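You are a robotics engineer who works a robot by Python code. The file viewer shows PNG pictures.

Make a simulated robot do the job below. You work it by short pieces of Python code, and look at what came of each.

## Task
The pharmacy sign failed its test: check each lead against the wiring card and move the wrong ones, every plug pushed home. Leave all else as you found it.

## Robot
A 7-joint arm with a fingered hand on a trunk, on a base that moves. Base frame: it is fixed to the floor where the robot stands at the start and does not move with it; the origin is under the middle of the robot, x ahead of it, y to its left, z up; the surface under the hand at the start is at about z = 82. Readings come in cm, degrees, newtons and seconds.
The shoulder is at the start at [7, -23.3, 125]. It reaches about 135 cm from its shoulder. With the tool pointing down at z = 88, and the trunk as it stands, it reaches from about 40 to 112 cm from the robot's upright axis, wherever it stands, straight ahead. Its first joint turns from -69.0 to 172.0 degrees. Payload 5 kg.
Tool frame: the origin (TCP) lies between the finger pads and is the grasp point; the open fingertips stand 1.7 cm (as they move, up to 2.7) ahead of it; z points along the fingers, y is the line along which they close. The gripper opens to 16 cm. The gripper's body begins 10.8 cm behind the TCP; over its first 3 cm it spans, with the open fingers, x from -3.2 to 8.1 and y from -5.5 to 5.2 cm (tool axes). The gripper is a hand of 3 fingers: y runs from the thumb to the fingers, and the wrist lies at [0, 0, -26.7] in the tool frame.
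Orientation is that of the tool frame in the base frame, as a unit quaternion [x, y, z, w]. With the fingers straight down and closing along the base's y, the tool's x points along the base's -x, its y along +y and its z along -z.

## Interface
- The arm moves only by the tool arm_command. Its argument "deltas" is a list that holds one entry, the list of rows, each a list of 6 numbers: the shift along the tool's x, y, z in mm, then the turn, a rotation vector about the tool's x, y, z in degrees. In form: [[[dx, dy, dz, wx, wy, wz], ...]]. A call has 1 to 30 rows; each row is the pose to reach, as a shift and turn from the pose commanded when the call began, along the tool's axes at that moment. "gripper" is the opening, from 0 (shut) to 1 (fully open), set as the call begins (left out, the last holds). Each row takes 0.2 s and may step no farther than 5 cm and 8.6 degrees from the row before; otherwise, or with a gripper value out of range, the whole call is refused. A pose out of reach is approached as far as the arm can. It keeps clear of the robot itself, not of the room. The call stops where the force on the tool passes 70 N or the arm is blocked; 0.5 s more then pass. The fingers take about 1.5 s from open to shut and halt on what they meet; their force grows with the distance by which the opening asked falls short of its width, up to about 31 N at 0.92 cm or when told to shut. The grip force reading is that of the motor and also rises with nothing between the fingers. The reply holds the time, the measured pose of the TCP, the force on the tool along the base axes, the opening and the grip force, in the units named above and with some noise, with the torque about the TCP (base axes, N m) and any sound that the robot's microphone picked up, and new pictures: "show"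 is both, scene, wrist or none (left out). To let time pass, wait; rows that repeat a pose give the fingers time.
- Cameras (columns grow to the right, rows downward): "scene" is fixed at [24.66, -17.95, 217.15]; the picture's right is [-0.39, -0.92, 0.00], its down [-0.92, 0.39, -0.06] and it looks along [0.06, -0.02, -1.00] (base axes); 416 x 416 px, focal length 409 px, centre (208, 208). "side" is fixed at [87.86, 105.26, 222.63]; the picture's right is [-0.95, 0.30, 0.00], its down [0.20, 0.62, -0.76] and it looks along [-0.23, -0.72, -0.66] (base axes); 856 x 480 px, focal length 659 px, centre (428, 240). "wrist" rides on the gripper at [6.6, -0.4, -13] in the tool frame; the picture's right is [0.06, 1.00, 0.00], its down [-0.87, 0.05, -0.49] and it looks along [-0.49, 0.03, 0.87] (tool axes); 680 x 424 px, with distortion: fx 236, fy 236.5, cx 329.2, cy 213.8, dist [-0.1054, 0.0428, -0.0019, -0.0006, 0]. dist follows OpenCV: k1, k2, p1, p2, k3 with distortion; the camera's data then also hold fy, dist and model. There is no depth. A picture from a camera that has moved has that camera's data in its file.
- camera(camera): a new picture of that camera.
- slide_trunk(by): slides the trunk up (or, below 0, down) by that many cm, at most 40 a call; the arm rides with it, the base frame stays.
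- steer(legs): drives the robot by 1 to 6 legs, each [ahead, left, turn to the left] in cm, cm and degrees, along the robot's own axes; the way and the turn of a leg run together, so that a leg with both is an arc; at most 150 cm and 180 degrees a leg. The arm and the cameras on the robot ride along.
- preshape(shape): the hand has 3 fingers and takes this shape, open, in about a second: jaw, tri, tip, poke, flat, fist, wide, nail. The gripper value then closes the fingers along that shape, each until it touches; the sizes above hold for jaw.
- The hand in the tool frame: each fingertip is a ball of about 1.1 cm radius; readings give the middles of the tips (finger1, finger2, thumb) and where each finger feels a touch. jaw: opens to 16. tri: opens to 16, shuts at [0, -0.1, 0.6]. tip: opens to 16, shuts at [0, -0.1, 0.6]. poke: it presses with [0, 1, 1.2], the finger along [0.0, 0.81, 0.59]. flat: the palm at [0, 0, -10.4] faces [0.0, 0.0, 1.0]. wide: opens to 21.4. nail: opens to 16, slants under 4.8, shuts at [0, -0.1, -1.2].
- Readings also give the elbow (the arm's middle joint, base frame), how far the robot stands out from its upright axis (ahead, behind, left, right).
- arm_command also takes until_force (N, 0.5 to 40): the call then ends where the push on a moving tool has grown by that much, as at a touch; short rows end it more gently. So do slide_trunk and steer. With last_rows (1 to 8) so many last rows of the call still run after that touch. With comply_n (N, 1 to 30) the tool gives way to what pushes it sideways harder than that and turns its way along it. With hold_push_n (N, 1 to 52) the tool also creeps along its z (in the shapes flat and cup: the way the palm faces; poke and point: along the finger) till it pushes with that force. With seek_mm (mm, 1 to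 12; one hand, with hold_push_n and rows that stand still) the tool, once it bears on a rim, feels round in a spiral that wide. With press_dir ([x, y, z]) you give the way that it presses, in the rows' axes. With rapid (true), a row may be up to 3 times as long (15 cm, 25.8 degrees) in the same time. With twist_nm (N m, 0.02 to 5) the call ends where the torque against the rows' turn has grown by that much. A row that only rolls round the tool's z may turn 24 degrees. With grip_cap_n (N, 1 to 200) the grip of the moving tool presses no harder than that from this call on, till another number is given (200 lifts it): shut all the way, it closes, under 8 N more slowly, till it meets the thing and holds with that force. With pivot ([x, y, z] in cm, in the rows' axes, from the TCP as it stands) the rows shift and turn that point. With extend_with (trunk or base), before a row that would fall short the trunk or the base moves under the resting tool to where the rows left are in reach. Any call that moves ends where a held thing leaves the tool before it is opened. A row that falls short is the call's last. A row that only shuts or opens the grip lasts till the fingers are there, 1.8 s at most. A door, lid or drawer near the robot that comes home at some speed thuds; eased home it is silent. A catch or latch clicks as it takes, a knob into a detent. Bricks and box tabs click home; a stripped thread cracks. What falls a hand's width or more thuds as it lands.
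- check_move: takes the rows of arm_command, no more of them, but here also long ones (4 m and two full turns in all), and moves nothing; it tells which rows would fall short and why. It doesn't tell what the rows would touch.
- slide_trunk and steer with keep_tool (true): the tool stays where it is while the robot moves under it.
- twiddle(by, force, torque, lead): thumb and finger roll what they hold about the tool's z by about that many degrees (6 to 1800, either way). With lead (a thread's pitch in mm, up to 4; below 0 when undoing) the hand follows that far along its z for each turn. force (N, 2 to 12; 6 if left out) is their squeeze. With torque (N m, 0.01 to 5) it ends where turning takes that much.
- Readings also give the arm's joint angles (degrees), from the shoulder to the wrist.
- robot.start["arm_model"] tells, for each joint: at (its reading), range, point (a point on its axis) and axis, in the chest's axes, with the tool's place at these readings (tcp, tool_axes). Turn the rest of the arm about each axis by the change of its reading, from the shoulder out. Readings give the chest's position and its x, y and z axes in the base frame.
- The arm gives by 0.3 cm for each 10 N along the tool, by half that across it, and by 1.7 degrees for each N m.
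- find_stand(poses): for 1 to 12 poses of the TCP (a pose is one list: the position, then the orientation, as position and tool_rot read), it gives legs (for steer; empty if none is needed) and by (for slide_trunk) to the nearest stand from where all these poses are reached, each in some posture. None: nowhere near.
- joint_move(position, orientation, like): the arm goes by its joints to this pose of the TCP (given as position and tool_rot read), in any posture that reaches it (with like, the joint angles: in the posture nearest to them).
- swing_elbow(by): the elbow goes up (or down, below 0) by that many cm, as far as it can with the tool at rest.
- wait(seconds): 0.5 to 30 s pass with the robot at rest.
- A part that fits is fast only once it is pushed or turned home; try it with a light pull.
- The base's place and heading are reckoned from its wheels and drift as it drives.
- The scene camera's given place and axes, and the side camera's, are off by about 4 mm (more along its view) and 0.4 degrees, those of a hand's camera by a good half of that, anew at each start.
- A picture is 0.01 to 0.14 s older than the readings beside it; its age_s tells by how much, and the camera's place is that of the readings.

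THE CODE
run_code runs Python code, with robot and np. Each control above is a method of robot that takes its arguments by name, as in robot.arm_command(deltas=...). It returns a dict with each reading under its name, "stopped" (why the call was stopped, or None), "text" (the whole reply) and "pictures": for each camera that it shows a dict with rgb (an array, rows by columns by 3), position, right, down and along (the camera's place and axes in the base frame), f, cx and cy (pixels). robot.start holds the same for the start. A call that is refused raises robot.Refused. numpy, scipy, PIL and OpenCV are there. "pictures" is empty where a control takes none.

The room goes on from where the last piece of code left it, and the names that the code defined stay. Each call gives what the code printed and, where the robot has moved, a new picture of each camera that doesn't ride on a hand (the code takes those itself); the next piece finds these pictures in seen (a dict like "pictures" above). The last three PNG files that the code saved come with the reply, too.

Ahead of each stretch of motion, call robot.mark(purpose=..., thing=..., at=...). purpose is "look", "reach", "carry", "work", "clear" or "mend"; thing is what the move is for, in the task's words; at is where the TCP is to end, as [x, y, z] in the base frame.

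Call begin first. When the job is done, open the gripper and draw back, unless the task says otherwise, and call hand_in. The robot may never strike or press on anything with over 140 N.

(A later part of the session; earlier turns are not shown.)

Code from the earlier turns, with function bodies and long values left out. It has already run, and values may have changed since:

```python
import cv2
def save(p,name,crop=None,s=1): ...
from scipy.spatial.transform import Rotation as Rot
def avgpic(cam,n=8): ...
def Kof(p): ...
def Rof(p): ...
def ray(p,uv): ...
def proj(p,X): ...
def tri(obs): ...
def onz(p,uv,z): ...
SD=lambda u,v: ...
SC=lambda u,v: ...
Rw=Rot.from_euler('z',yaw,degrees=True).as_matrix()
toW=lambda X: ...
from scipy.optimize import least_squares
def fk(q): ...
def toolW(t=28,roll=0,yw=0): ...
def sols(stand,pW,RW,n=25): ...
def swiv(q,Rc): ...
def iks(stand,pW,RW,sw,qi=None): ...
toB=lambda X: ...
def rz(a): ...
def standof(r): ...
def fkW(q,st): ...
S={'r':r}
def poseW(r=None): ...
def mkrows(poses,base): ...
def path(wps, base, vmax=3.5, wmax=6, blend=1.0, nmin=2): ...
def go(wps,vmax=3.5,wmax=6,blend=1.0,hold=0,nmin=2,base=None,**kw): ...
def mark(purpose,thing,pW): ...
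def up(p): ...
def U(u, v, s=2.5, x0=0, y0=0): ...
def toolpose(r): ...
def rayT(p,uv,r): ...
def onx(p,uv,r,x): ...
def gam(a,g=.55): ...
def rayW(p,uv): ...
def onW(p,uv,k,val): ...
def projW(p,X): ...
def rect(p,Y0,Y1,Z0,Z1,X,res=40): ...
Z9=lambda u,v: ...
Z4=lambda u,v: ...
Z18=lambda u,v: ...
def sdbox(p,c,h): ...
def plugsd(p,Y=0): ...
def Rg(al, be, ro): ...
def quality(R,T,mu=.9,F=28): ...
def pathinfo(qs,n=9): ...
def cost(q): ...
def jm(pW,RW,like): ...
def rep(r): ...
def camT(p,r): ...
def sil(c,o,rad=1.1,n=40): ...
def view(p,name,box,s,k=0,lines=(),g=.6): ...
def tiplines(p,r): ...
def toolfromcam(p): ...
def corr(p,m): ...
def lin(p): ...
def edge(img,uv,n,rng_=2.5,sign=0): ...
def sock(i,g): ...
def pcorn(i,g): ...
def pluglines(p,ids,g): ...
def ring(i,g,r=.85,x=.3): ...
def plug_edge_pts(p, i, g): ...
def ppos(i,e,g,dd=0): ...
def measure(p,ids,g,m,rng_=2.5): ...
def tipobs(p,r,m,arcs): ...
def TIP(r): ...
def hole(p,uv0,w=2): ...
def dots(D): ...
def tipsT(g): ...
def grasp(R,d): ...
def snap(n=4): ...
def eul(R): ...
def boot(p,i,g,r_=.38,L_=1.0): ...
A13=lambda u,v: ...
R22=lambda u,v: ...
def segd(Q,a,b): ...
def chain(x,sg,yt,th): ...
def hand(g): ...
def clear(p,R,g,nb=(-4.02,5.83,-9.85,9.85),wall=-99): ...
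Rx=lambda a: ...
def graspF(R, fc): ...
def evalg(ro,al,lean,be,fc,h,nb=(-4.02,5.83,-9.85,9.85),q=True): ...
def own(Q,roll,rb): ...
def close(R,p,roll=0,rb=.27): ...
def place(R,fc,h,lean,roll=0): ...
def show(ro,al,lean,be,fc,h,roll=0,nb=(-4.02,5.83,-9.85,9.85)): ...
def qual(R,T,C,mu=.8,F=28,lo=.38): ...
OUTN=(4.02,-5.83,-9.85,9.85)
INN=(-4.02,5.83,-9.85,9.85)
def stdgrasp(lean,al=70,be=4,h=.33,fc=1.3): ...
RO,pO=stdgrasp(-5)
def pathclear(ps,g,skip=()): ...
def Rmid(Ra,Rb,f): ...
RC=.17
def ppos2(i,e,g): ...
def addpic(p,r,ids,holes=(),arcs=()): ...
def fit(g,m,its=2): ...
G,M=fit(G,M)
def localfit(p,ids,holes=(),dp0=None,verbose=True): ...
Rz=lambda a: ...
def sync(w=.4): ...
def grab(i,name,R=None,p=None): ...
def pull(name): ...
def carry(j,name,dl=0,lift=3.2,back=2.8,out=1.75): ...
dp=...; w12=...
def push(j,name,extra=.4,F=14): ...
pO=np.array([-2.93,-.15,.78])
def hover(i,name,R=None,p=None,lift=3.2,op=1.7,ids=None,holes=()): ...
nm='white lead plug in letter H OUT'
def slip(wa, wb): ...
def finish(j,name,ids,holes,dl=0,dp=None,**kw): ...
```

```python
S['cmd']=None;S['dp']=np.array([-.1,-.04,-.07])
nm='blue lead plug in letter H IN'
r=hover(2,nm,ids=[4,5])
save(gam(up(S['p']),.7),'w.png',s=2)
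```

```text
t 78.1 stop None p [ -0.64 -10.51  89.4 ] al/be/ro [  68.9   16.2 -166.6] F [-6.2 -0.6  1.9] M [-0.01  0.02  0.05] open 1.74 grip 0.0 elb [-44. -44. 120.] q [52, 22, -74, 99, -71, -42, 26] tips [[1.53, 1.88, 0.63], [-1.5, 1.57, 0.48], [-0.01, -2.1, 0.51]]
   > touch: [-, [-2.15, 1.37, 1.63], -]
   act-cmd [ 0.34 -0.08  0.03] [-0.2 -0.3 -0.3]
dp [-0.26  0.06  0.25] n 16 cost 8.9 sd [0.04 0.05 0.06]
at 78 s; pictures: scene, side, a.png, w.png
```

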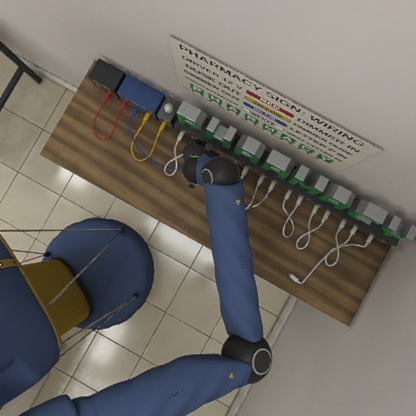

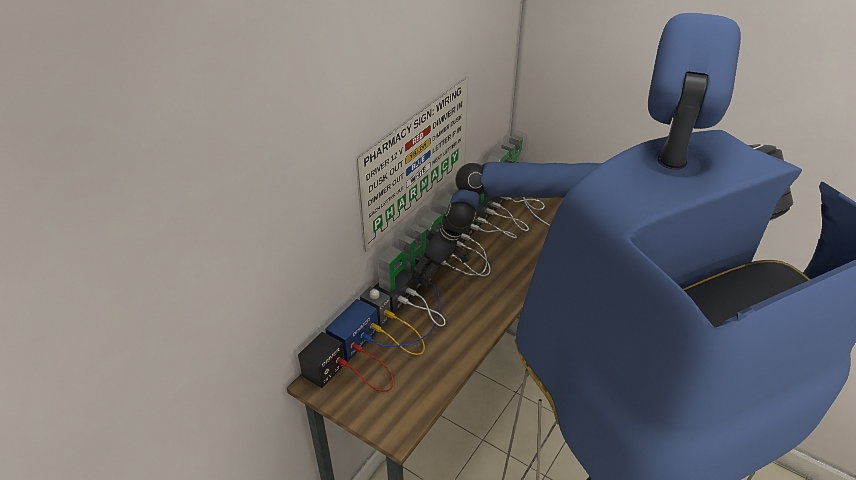

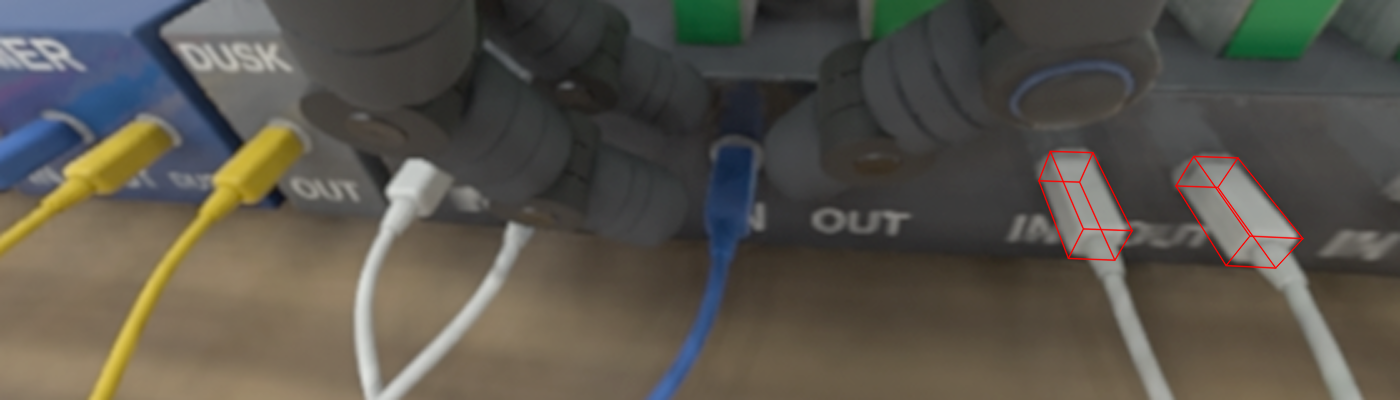

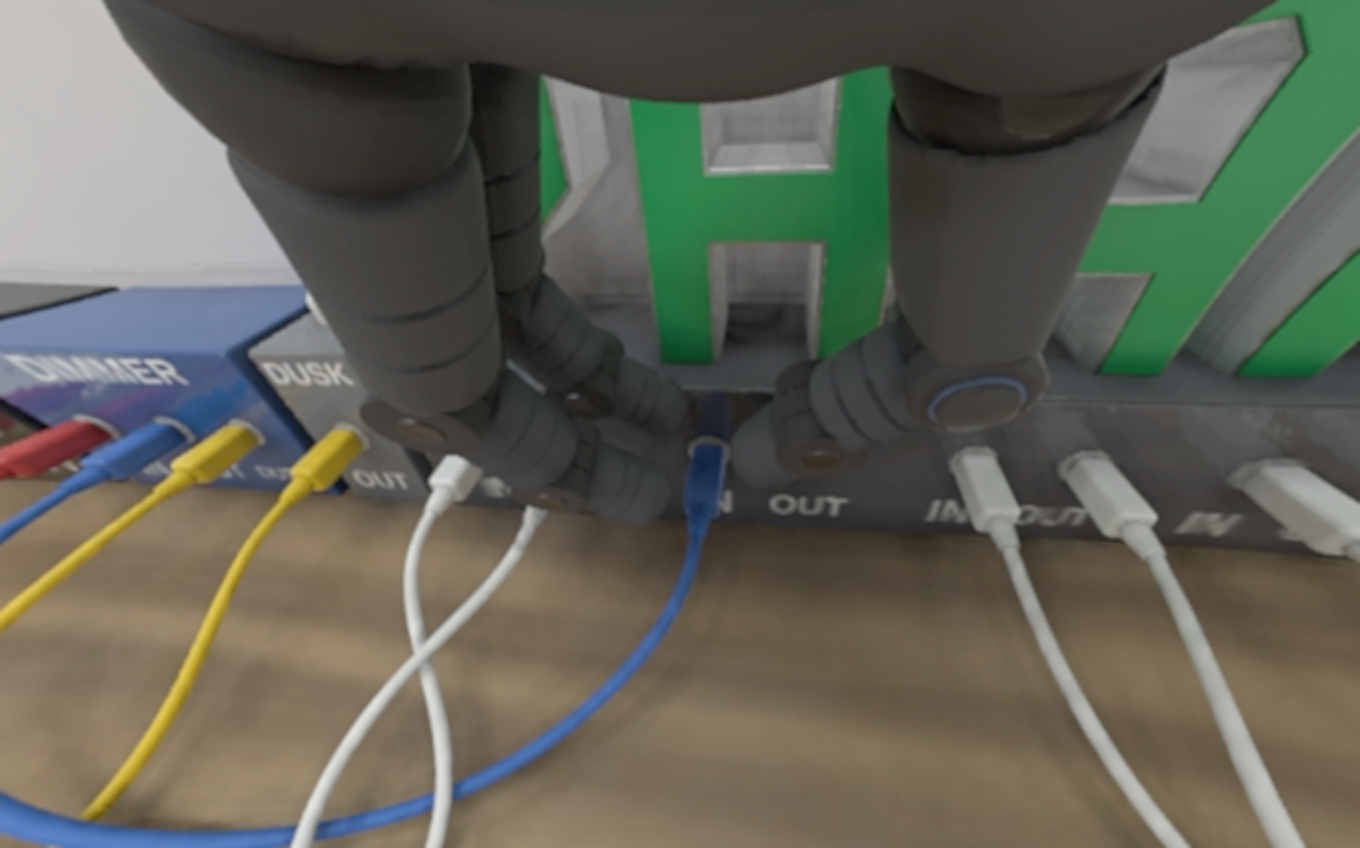

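```python
dpri=lambda Y:np.array([-.13-.0021*Y,0,-.19-.0083*Y])
def localfit(p,ids,holes=(),dp0=None,verbose=True):
    pr=dpri(toW(toolfromcam(p)[0])[1]);dp=pr.copy();q=corr(p,M);vw=np.array([.6,0,-.8])
    for it in range(2):
        g=G.copy();g[:3]+=dp;o=measure(p,ids,g,M,2.8 if it==0 else 2)
        hs=[(i,hole(p,projW(q,sock(i,g)+[-.3,0,0])[0],3 if it==0 else 2)) for i in holes]
        X0=np.array([ppos2(i,e,G) for i,e,_,_ in o]);n=np.array([a[3] for a in o]);e_=np.array([a[2] for a in o]);uv=projW(q,X0+dp)
        J=np.stack([(projW(q,X0+dp+.01*np.eye(3)[k])-uv)/.01 for k in range(3)],-1);sc_=np.linalg.norm(np.einsum('ni,nik->nk',n,J),axis=1)
        def f(d):
            res=list((np.einsum('ni,ni->n',projW(q,X0+d)-e_,n)+RC*sc_)/.5)
            for i,h in hs: res+=list((projW(q,sock(i,G)+[-.3,0,0]+d)[0]-h)/.25)
            return np.r_[res,(d-pr)/.1,[(d-pr)@vw/.06]*8]
        s=least_squares(f,dp,loss='soft_l1');dp=s.x
    if verbose: print('dp',dp.round(2),'prior',pr.round(2),'n',len(o),'cost',round(s.cost,1))
    return dp
S['dp']=localfit(S['p'],[4,5])
S['cmd']=(S['act'][0]+[.1,0,-.02],S['act'][1])
pO=np.array([-2.97,-.15,.78])
if grab(2,nm): r=finish(3,nm,[0,6],[3,2][:1],lift=.6,back=2.2)
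```

```text
dp [-0.1  -0.15 -0.08] prior [-0.11  0.   -0.1 ] n 15 cost 17.6
t 79.5 stop None p [ -0.83 -10.5   86.98] al/be/ro [  69.    16.8 -166.1] F [-0.2  0.5  0. ] M [-0.05  0.    0.02] open 1.83 grip 0.1 elb [-45. -44. 119.] q [51, 22, -74, 97, -68, -42, 23] tips [[1.53, 1.88, 0.63], [-1.54, 1.88, 0.56], [-0.01, -2.1, 0.51]]
t 80.6 stop None p [ -0.83 -10.51  86.99] al/be/ro [  69.    16.8 -166.1] F [ 0.5 -0.   0.7] M [ 0.   -0.03  0.  ] open 0.56 grip 19.5 elb [-45. -44. 119.] q [51, 22, -74, 97, -68, -42, 23] tips [[1.49, 1.11, 0.62], [-1.55, 1.52, 0.69], [0.0, -1.4, 0.44]]
   > mean force: [-0.04, 0.21, 0.34]
   > touch: [[1.32, 0.42, 0.24], [-1.53, 0.73, 0.6], [-0.04, -0.52, 0.54]]
   rel [-2.93 -0.2   0.78] plan [-2.97 -0.15  0.78]
   act-cmd [-0.   -0.05 -0.  ] [-0.  -0.2 -0.1]
t 81.9 stop None p [ -2.37 -10.44  87.11] al/be/ro [  69.    16.8 -166.1] F [-0.7  0.1  0.1] M [-0.01  0.02  0.01] open 0.47 grip 20.5 elb [-46. -44. 119.] q [50, 23, -75, 99, -68, -43, 24] tips [[1.49, 1.12, 0.62], [-1.5, 1.32, 0.62], [0.0, -1.4, 0.44]]
   > touch: [[1.36, 0.37, 0.19], [-1.49, 0.58, 0.64], [0.01, -0.47, 0.45]]
   > heard: pop
t 82.9 stop None p [ -2.58 -14.43  87.1 ] al/be/ro [  69.    17.2 -165.9] F [-0.5  0.2 -0.2] M [-0.04 -0.02  0.02] open 0.47 grip 20.0 elb [-48. -47. 120.] q [50, 26, -74, 99, -67, -40, 20] tips [[1.49, 1.12, 0.62], [-1.5, 1.32, 0.62], [0.0, -1.4, 0.44]]
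   > touch: [[1.38, 0.41, 0.22], [-1.46, 0.63, 0.64], [-0.01, -0.47, 0.55]]
   act-cmd [-0.05 -0.05  0.13] [0.  0.1 0. ]
dp [-0.13 -0.13  0.11] prior [-0.1   0.   -0.07] n 14 cost 20.8
   slip px [-0.2  0. ] 0.49
at 83 s; pictures: scene, side, g.png, c.png
```

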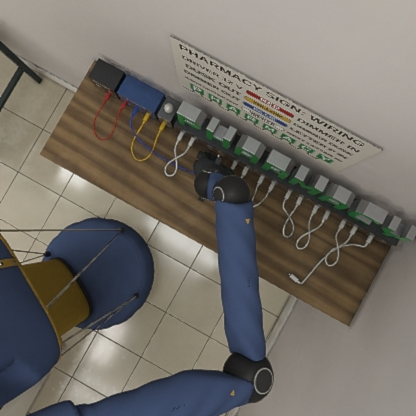

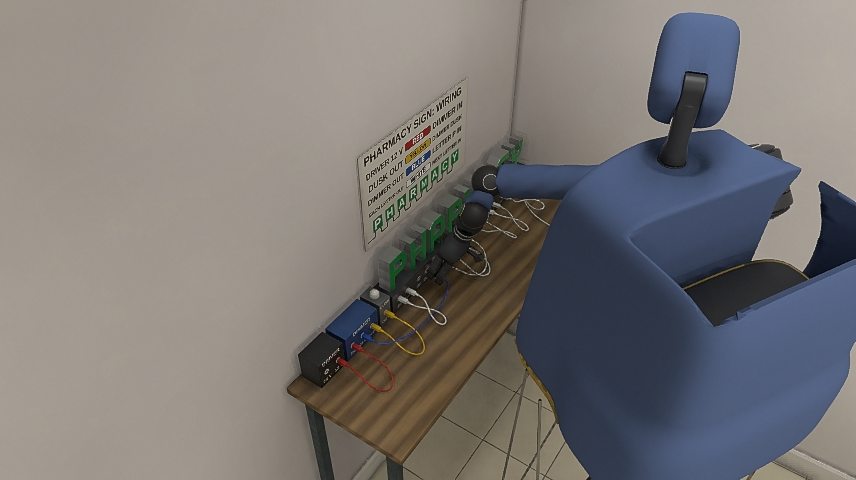

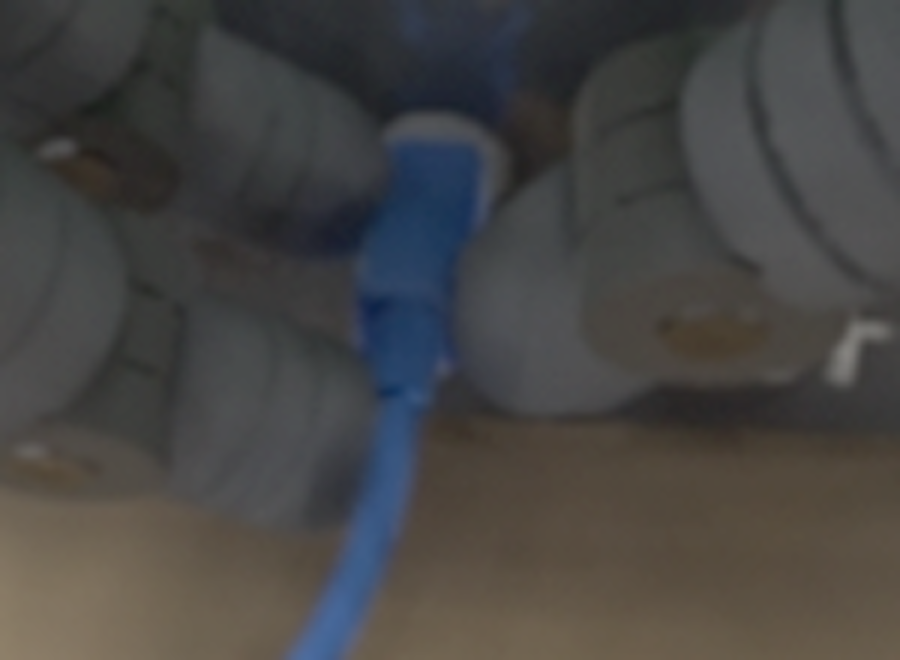

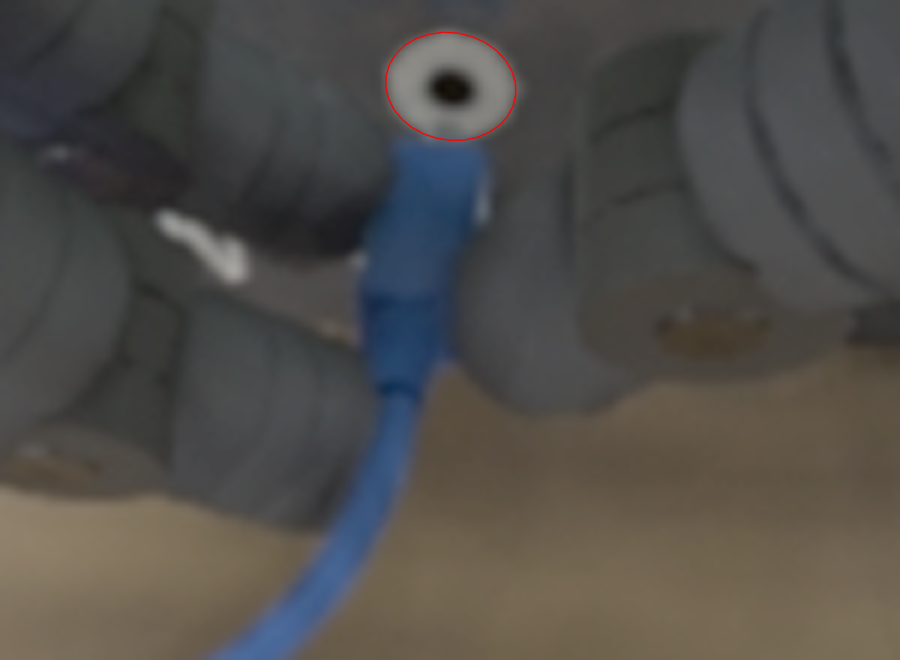

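```python
def slip(wa,wb):
    def m(w):
        a=w['rgb'].astype(np.float32);ch=a.mean(2) if S.get('col')!='blue' else a[...,2]-a[...,0]
        return cv2.resize(ch[175:226,312:346],None,fx=5,fy=5,interpolation=cv2.INTER_CUBIC)
    A,B=m(wa),m(wb);T=A[20:-20,25:-25];c=cv2.matchTemplate(B,T,cv2.TM_CCOEFF_NORMED);j,i=np.unravel_index(c.argmax(),c.shape)
    return np.array([i-25,j-20])/5,float(c.max())
S['col']='blue';print(slip(S['wg'],S['p']))
S['dp']=np.array([-.11,-.14,.02])
r=push(3,nm,extra=.35)
def sync(w=.4):
    a,Ra=S['act'];F=np.array(S['r']['contact_force'])@Rw;F=F*(np.linalg.norm(F)>2.5)
    a=a-F*.028
    if S.get('cmd') is None: S['cmd']=(a.copy(),Ra.copy());return
    c,Rc=S['cmd'];print('   act-cmd',(a-c).round(2),Rot.from_matrix(Ra@Rc.T).as_rotvec(degrees=True).round(1))
    S['cmd']=(c+w*(a-c),Rmid(Rc,Ra,w))
RI=Rx(-11)@Rg(72,4,180);pI=place(RI,1.48,.38,11,0)[0];print(pI.round(2),clear(pI,RI,1.5,INN).round(2),clear(pI,RI,1.7,INN).round(2));show(180,72,11,4,1.48,.38,0,INN)
if 'snap' in r['text']:
    S['dp']=dpri(0)+[0,-.1,0];nm='white lead plug in letter P IN';S['col']='white'
    r=hover(0,nm,RI,pI,op=1.55,ids=[0,4],holes=[2])
    save(gam(up(S['p']),.7),'w.png',s=2)
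```

```text
(array([0.2, 0.4]), 0.9487975835800171)
   lateral corr [ 1.79  0.06 -0.03]
t 85.2 stop None p [ -0.8  -14.48  87.12] al/be/ro [  69.2   17.4 -165.6] F [-10.4  -0.3   1. ] M [-0.01 -0.01 -0.01] open 0.47 grip 20.7 elb [-46. -46. 120.] q [51, 25, -73, 97, -67, -40, 19] tips [[1.49, 1.12, 0.62], [-1.5, 1.32, 0.62], [0.0, -1.4, 0.44]]
   > touch: [[1.29, 0.54, 0.13], [-1.53, 0.63, 0.84], [-0.18, -0.5, 0.45]]
   > heard: snap
   short of seat [-0.13  0.    0.16]
[-2.97 -0.01  0.92] [ 2.97  0.46  0.09  0.53 92.31] [ 2.95  0.46  0.02  0.46 92.29]
180 72 11 4 1.48 0.38 0 | [2.97 0.46 0.08 0.52] [0.51 0.52 0.51] d [-1.23  1.62  0.4 ] z [-0.36  0.51  0.78] [37. 32. 11.  5. 10.  6.]
   act-cmd [ 0.07 -0.03 -0.11] [-0.1  0.2  0.1]
t 88.9 stop None p [-0.92 -0.35 89.37] al/be/ro [ 69.9 -28.  146.2] F [0.5 0.8 0.7] M [-0.02 -0.03  0.  ] open 1.62 grip 0.0 elb [-26. -33. 135.] q [73, 3, -105, 96, -76, -39, 58] tips [[1.51, 1.78, 0.57], [-1.49, 1.92, 0.63], [-0.01, -1.98, 0.58]]
   act-cmd [-0.01  0.11  0.04] [0.  0.1 0.1]
dp [-0.1  -0.2  -0.08] prior [-0.13  0.   -0.19] n 17 cost 13.4
at 89 s; pictures: scene, side, b.png, a.png, w.png
```

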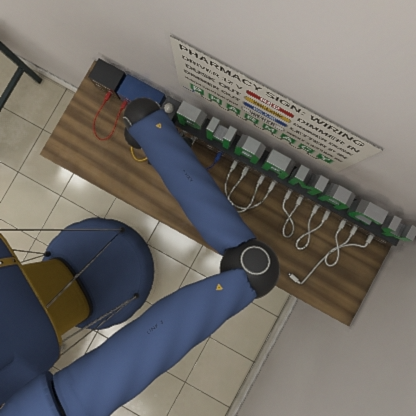

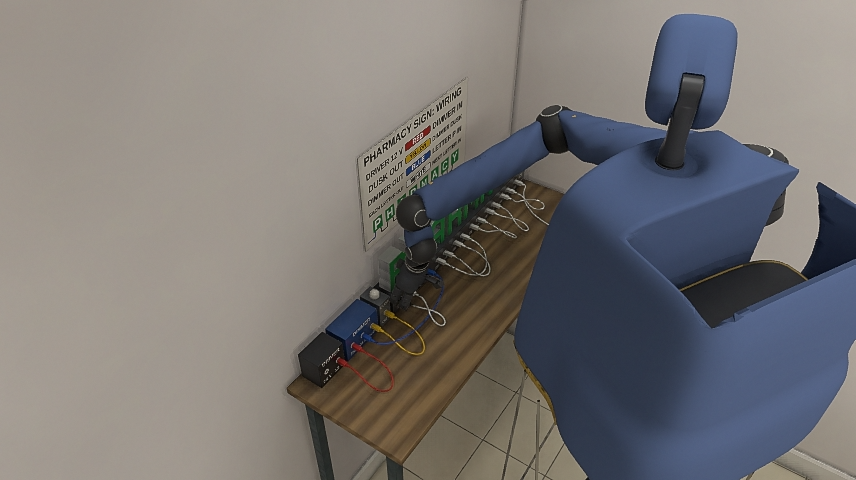

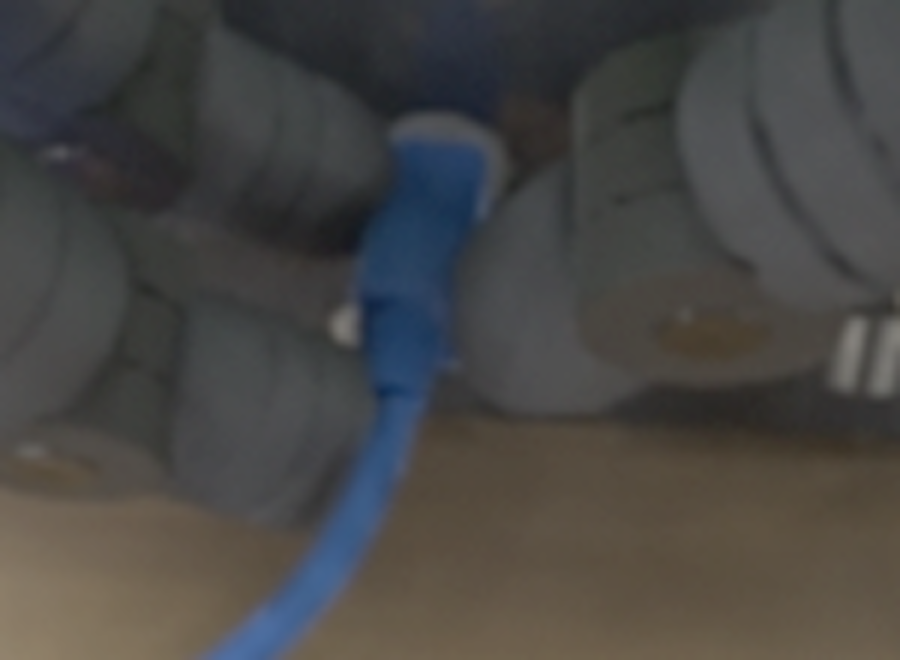

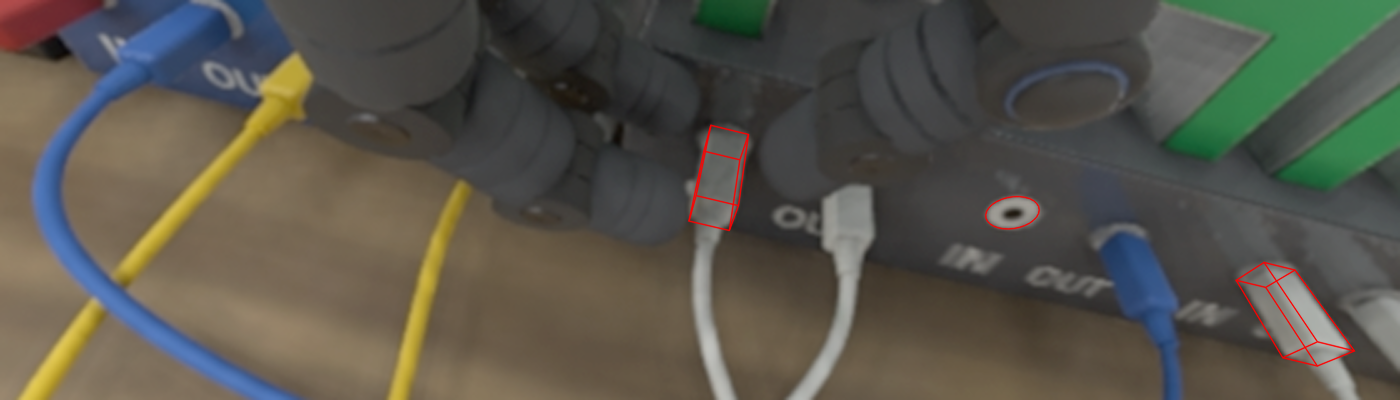

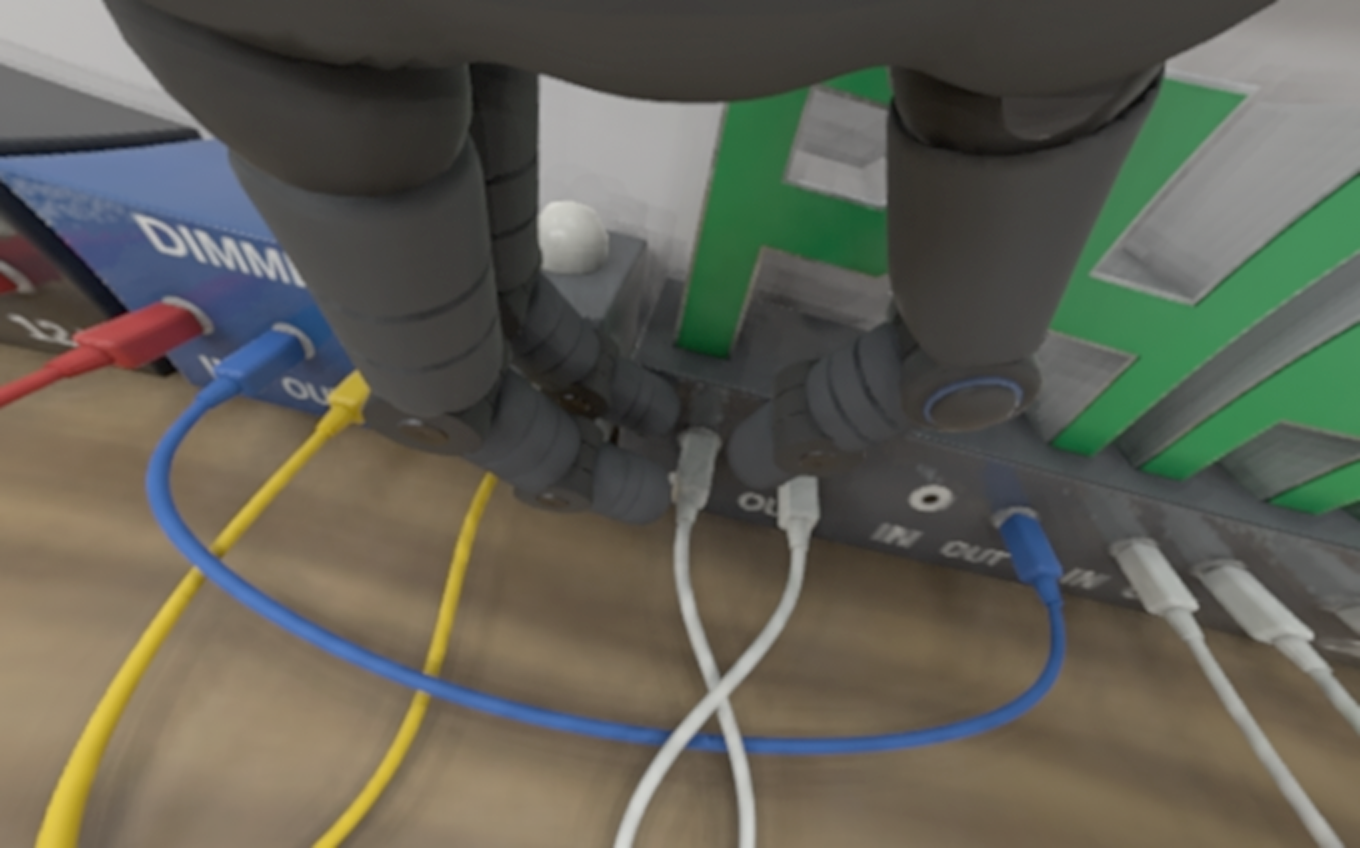

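```python
if grab(0,nm,RI,pI+[.05,0,0]): r=finish(2,nm,[5,6],[2],dp=dpri(-10)+[0,-.15,.1],lift=3.0)
```

```text
t 90.3 stop None p [-0.66 -0.48 87.08] al/be/ro [ 69.8 -27.7 146.5] F [ 0.   1.  -0.4] M [ 0.   -0.01  0.  ] open 1.61 grip 0.2 elb [-25. -33. 136.] q [74, 2, -109, 94, -72, -38, 57] tips [[1.51, 1.78, 0.57], [-1.52, 1.8, 0.64], [-0.01, -1.98, 0.58]]
t 91.6 stop None p [-0.65 -0.51 87.11] al/be/ro [ 69.9 -27.1 147.1] F [-1.4 -0.  -0.9] M [0.03 0.02 0.04] open 0.63 grip 13.8 elb [-25. -33. 136.] q [74, 2, -109, 94, -72, -38, 57] tips [[1.49, 1.3, 0.62], [-1.49, 1.34, 0.67], [0.0, -1.4, 0.41]]
   > mean force: [-0.44, 0.42, 0.19]
   > touch: [[1.49, 0.59, 0.34], [-1.56, 0.68, 0.85], [-0.11, -0.5, 0.34]]
   rel [-2.85  0.02  1.05] plan [-2.92 -0.01  0.92]
   act-cmd [0.03 0.02 0.12] [0.1 0.2 0.1]
t 92.9 stop None p [-2.34 -0.48 87.28] al/be/ro [ 69.8 -27.3 147. ] F [ 0.4 -0.3 -0.3] M [0.02 0.03 0.02] open 0.48 grip 13.7 elb [-25. -34. 135.] q [74, 3, -109, 96, -72, -39, 59] tips [[1.49, 1.37, 0.69], [-1.51, 1.47, 0.67], [0.04, -1.32, 0.56]]
   > touch: [[1.42, 0.64, 0.4], [-1.44, 0.63, 0.64], [-0.06, -0.37, 0.44]]
   > heard: pop
t 95.1 stop None p [ -2.3  -10.28  87.31] al/be/ro [ 69.7 -27.5 146.8] F [ 0.7  1.5 -0.4] M [ 0.02 -0.   -0.01] open 0.59 grip 14.6 elb [-29. -41. 139.] q [78, 11, -112, 99, -66, -36, 52] tips [[1.5, 1.41, 0.58], [-1.48, 1.49, 0.55], [-0.01, -1.28, 0.38]]
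   > touch: [[1.42, 0.63, 0.42], [-1.37, 0.72, 0.64], [-0.15, -0.39, 0.37]]
   act-cmd [ 0.21 -0.02 -0.02] [ 0.1 -0.1 -0.1]
dp [-0.   -0.32  0.01] prior [-0.11  0.   -0.1 ] n 14 cost 15.0
   slip px [ 1.  -0.4] 0.93
   lateral corr [ 1.65 -0.15  0.04]
t 97.4 stop None p [ -0.67 -10.41  87.37] al/be/ro [ 70.1 -27.6 146.6] F [-13.8  -1.3  -0.3] M [0.   0.09 0.04] open 0.6 grip 20.4 elb [-29. -40. 138.] q [78, 10, -112, 97, -65, -35, 49] tips [[1.5, 1.41, 0.58], [-1.48, 1.49, 0.55], [0.02, -1.22, 0.46]]
   > touch: [[1.34, 0.71, 0.31], [-1.59, 0.85, 1.04], [-0.09, -0.24, 0.3]]
   > heard: snap
   short of seat [ 0.06 -0.04  0.14]
at 97 s; pictures: scene, side, g.png, c.png, b.png
```

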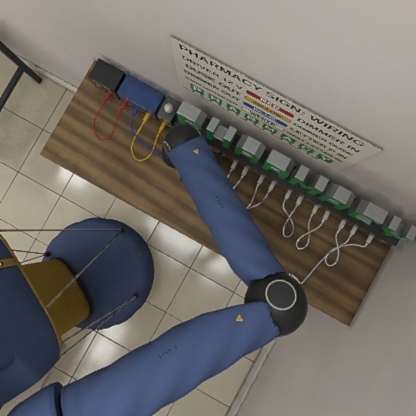

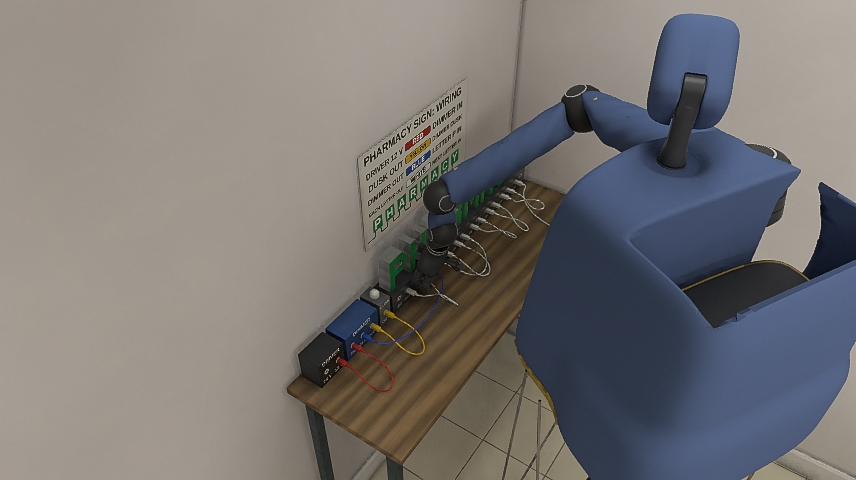

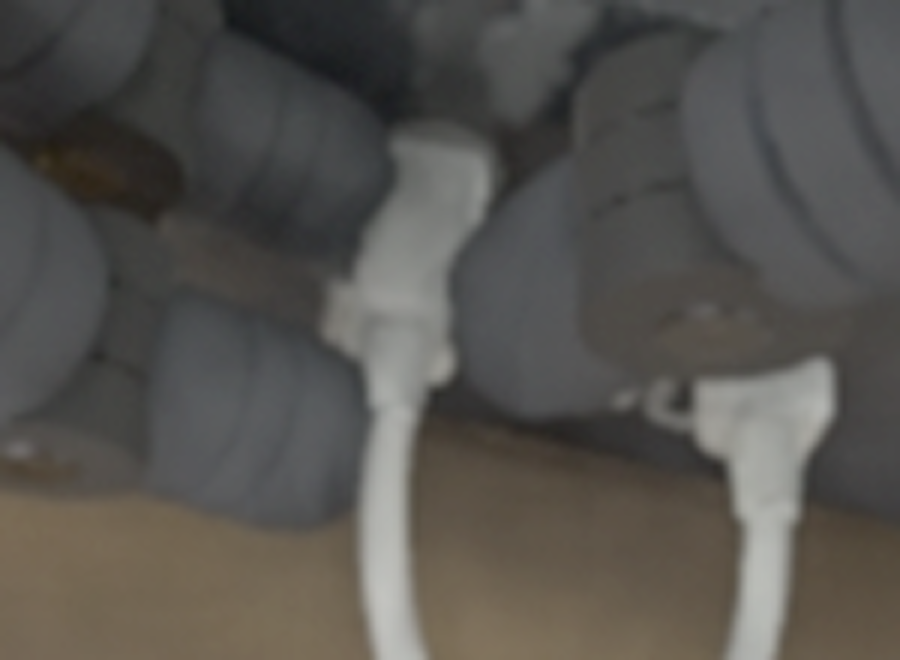

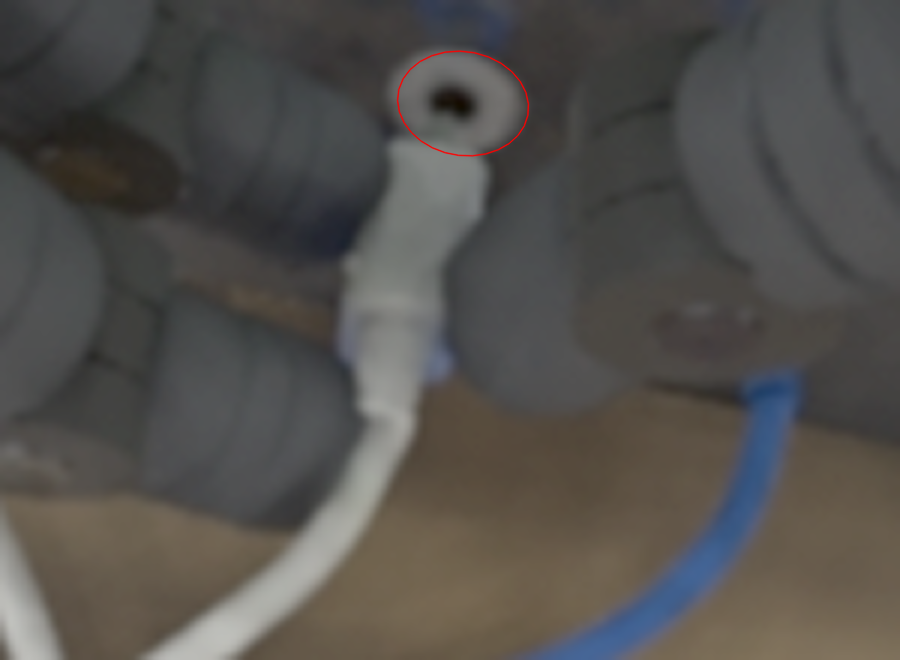

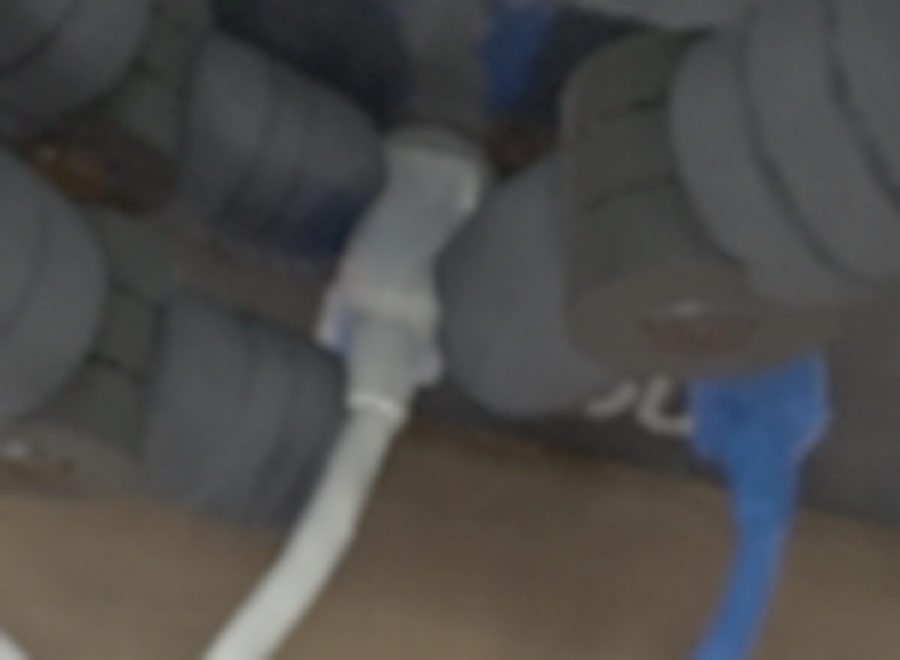

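```python
def localfit(p,ids,holes=(),dp0=None,verbose=True):
    pr=dpri(toW(toolfromcam(p)[0])[1])+[0,S.get('dy',-.1),.05];dp=pr.copy();q=corr(p,M);vw=np.array([.6,0,-.8])
    for it in range(2):
        g=G.copy();g[:3]+=dp;o=measure(p,ids,g,M,2.8 if it==0 else 2)
        hs=[(i,hole(p,projW(q,sock(i,g)+[-.3,0,0])[0],4 if it==0 else 3)) for i in holes]
        if o:
            X0=np.array([ppos2(i,e,G) for i,e,_,_ in o]);n=np.array([a[3] for a in o]);e_=np.array([a[2] for a in o]);uv=projW(q,X0+dp)
            J=np.stack([(projW(q,X0+dp+.01*np.eye(3)[k])-uv)/.01 for k in range(3)],-1);sc_=np.linalg.norm(np.einsum('ni,nik->nk',n,J),axis=1)
        def f(d):
            res=list((np.einsum('ni,ni->n',projW(q,X0+d)-e_,n)+RC*sc_)/.8) if o else []
            for i,h in hs: res+=list((projW(q,sock(i,G)+[-.3,0,0]+d)[0]-h)/.5)*8
            return np.r_[res,(d-pr)/.12,[(d-pr)@vw/.06]*8]
        s=least_squares(f,dp,loss='soft_l1');dp=s.x
    if verbose: print('dp',dp.round(2),'prior',pr.round(2),'n',len(o),'cost',round(s.cost,1))
    return dp
RB=Rx(2)@Rg(70,4,180);pB=place(RB,1.48,.36,-2,0)[0];print(pB.round(2),clear(pB,RB,1.6,OUTN).round(2))
S['dp']=np.array([-.11,-.14,.02]);nm='blue lead plug';S['col']='blue'
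r=hover(3,nm,RB,pB,op=1.6,ids=[1,4,6],holes=[0],lift=2.8)
save(gam(up(S['p']),.7),'w.png',s=2)
```

```text
[-2.97 -0.12  0.87] [ 3.26  0.46  0.27  0.22 91.02]
   act-cmd [-0.08  0.06 -0.14] [0.1 0.1 0.1]
t 100.6 stop None p [ -1.06 -14.42  89.37] al/be/ro [  69.8    8.9 -174.6] F [ 0.5 -0.2  0.3] M [0.01 0.01 0.01] open 1.64 grip 0.2 elb [-37. -49. 139.] q [77, 23, -108, 101, -52, -29, 38] tips [[1.48, 1.9, 0.62], [-1.51, 1.87, 0.6], [0.01, -2.05, 0.5]]
   act-cmd [-0.1   0.06  0.04] [-0.2  0.  -0.1]
dp [0.09 0.02 0.19] prior [-0.1  -0.1  -0.02] n 18 cost 18.7
at 101 s; pictures: scene, side, a.png, w.png
```

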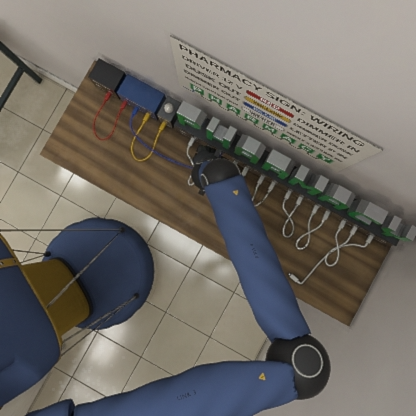

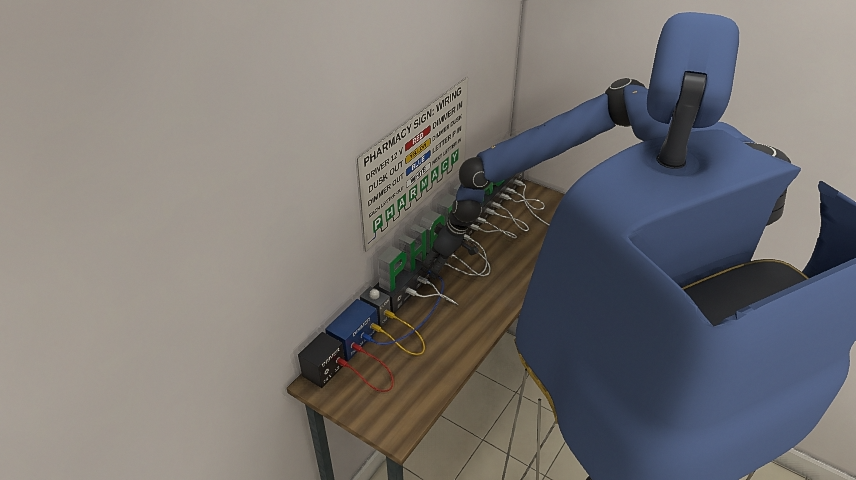

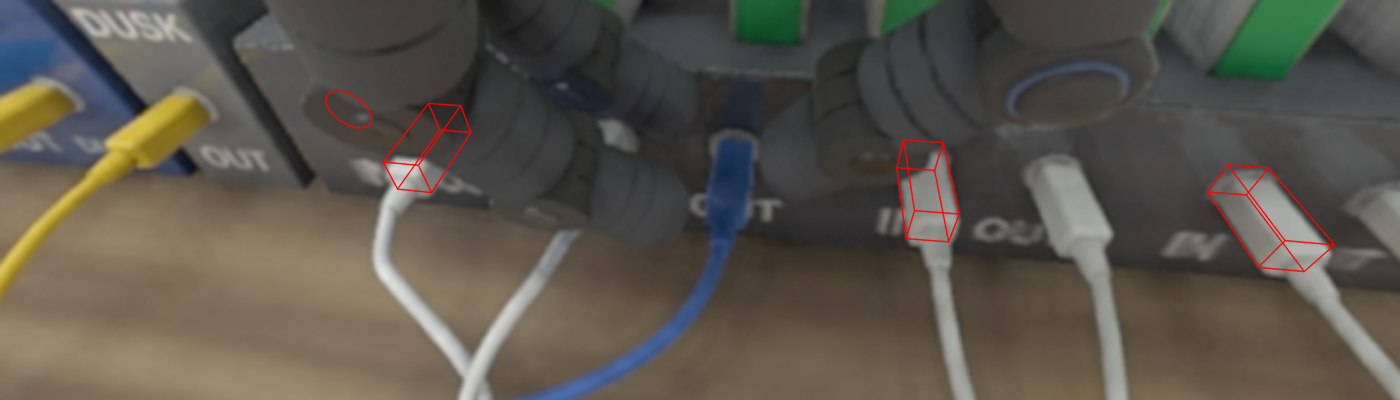

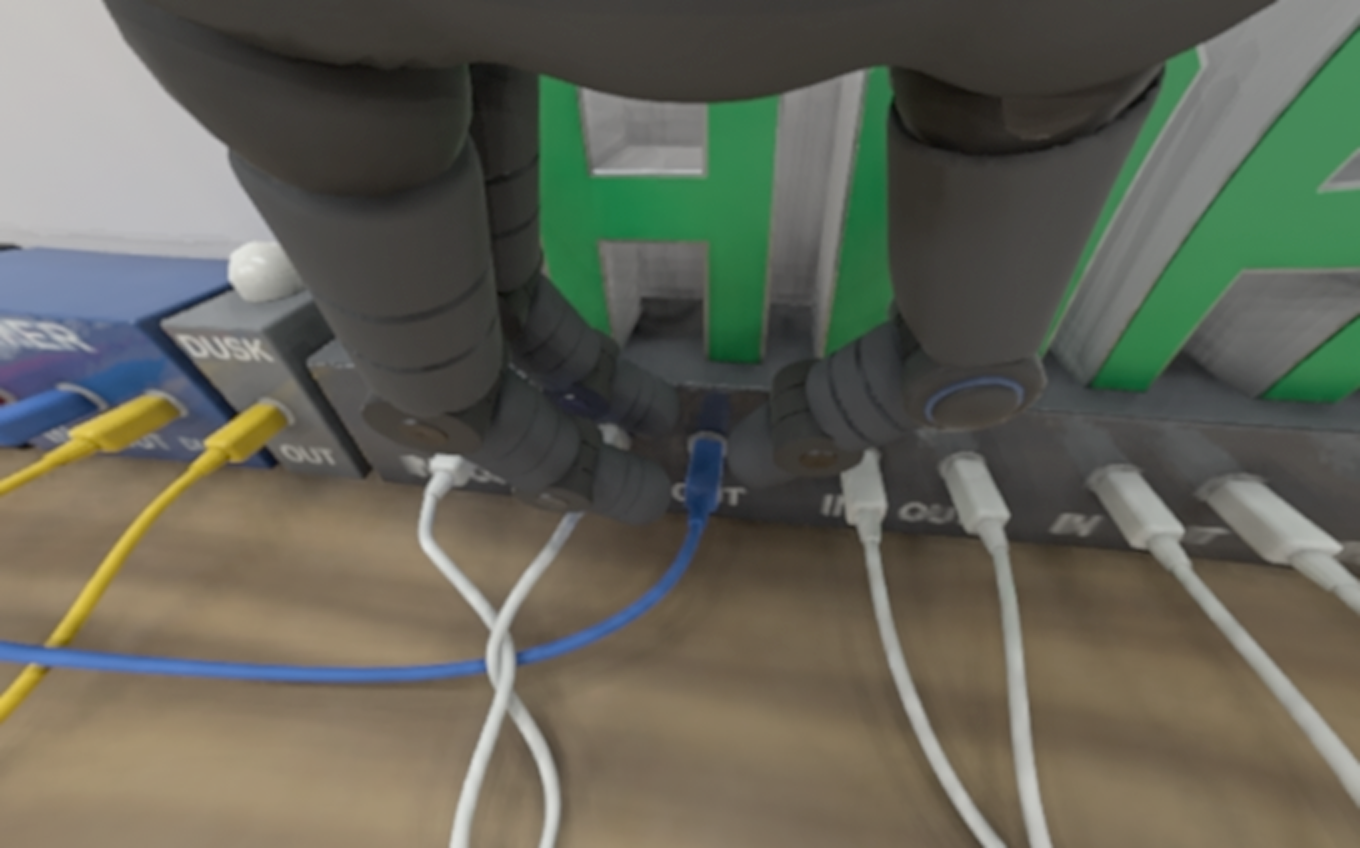

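```python
S['dp']=localfit(S['p'],[5,6,7]);g=G.copy();g[:3]+=S['dp'];q=corr(S['p'],M)
view(S['p'],'a.png',(250,140,400,250),6,2,pluglines(q,[3],g)+[(projW(q,ring(3,g)),(0,255,0))])
print(S['act'][0]-sock(3,G)-S['dp'])
```

```text
dp [-0.08 -0.17 -0.02] prior [-0.1  -0.1  -0.02] n 27 cost 3.4
[-3.30024066 -0.02532724  3.14457139]
at 101 s; pictures: a.png
```

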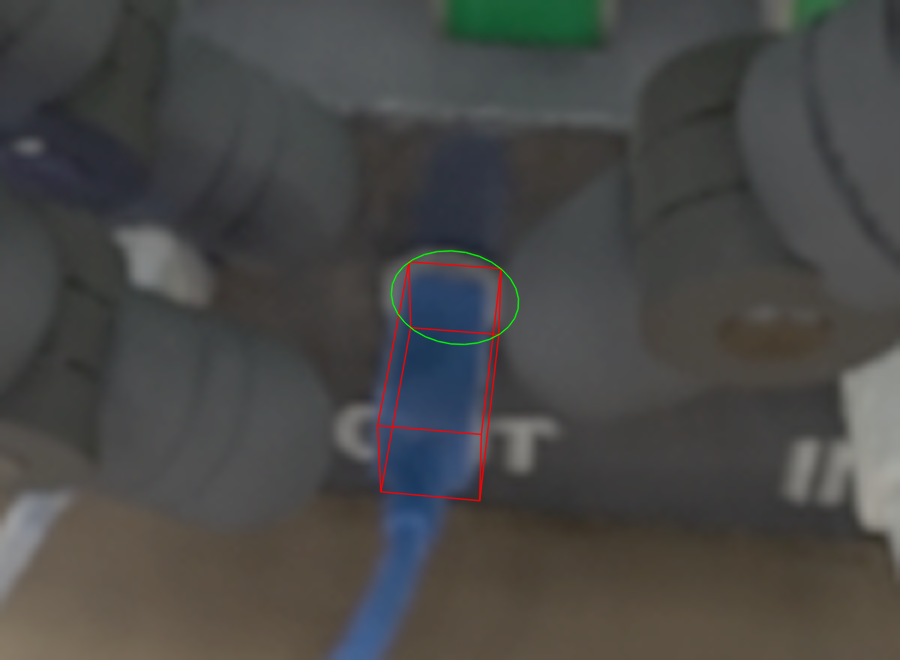

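```python
S['dp']=np.array([-.08,-.1,-.02])
if grab(3,nm,RB,pB):
    r=pull(nm)
    if not r['stopped']:
        rel,Rr=S['rel'];Q=Rx(-12);S['dp']=np.array([-.1,-.16,-.08]);c,R=S['cmd'];tg=sock(0,G)+S['dp']+Q@rel;Rt=Q@Rr;S['ins']=(Q@rel,Rt)
        wps=[(c+[-6,.5,1.2],R),(np.array([-15.5,-11,88.6]),Rmid(R,Rt,.2)),(np.array([-17.5,-4,89]),Rmid(R,Rt,.5)),(np.array([-12,.3,89]),Rmid(R,Rt,.85)),(tg+[-4,0,1],Rt),(tg+[-1.75,0,0],Rt)]
        mark('carry',nm,wps[-1][0]);r=go(wps,2.2,5,3)
        w=snap(8);sync();S['dp']=localfit(w,[4],[0,3]);g=G.copy();g[:3]+=S['dp'];print('slip',slip(S['wg'],w))
        view(w,'c.png',(250,140,400,250),6,2,[(projW(corr(w,M),ring(0,g)),(255,0,0))],g=.6)
        save(gam(up(w),.7),'w.png',s=2)
```

```text
t 102.2 stop None p [ -0.68 -14.42  87.29] al/be/ro [  69.8    9.3 -174.3] F [-0.6  0.5 -0.1] M [-0.02  0.04  0.  ] open 1.64 grip 0.1 elb [-37. -49. 137.] q [75, 22, -108, 99, -50, -29, 36] tips [[1.48, 1.9, 0.62], [-1.51, 1.87, 0.6], [0.01, -2.05, 0.5]]
   > touch: [-, [-2.37, 1.76, 1.42], -]
t 103.5 stop None p [ -0.71 -14.4   87.29] al/be/ro [  69.8    9.3 -174.3] F [-2.   1.  -0.6] M [0.03 0.01 0.03] open 0.44 grip 20.6 elb [-37. -49. 137.] q [75, 22, -108, 99, -50, -29, 36] tips [[1.5, 1.17, 0.58], [-1.44, 1.29, 0.67], [0.05, -1.37, 0.49]]
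   > mean force: [-0.48, 1.77, 0.1]
   > touch: [[1.36, 0.37, 0.33], [-1.6, 0.73, 1.01], [-0.1, -0.54, 0.4]]
   rel [-2.84 -0.07  0.94] plan [-2.97 -0.12  0.87]
   act-cmd [0.09 0.05 0.06] [-0.1 -0.1  0.1]
t 104.8 stop None p [ -2.53 -14.6   87.21] al/be/ro [  69.6    9.1 -174.4] F [0.7 0.9 0.6] M [ 0.03  0.02 -0.03] open 0.49 grip 13.8 elb [-38. -50. 137.] q [75, 24, -108, 101, -50, -30, 36] tips [[1.5, 1.17, 0.58], [-1.44, 1.29, 0.67], [0.0, -1.51, 0.47]]
   > touch: [[1.41, 0.43, 0.26], [-1.38, 0.57, 0.65], [-0.12, -0.68, 0.38]]
   > heard: pop
t 109.7 stop None p [-2.35 -0.47 87.18] al/be/ro [ 68.5 -21.8 152.5] F [-0.4  0.5 -0.6] M [-0.01  0.03 -0.04] open 0.49 grip 14.1 elb [-25. -34. 138.] q [78, 2, -114, 99, -66, -38, 60] tips [[1.5, 1.17, 0.58], [-1.44, 1.29, 0.67], [0.0, -1.51, 0.47]]
   > touch: [[1.27, 0.45, 0.36], [-1.42, 0.43, 0.66], [-0.09, -0.57, 0.45]]
   act-cmd [ 0.05 -0.04 -0.04] [ 0.4 -0.  -0.1]
dp [-0.1  -0.19 -0.07] prior [-0.13 -0.1  -0.14] n 9 cost 4.4
slip (array([-0.2,  0.4]), 0.9606109857559204)
at 110 s; pictures: scene, side, g.png, c.png, w.png
```

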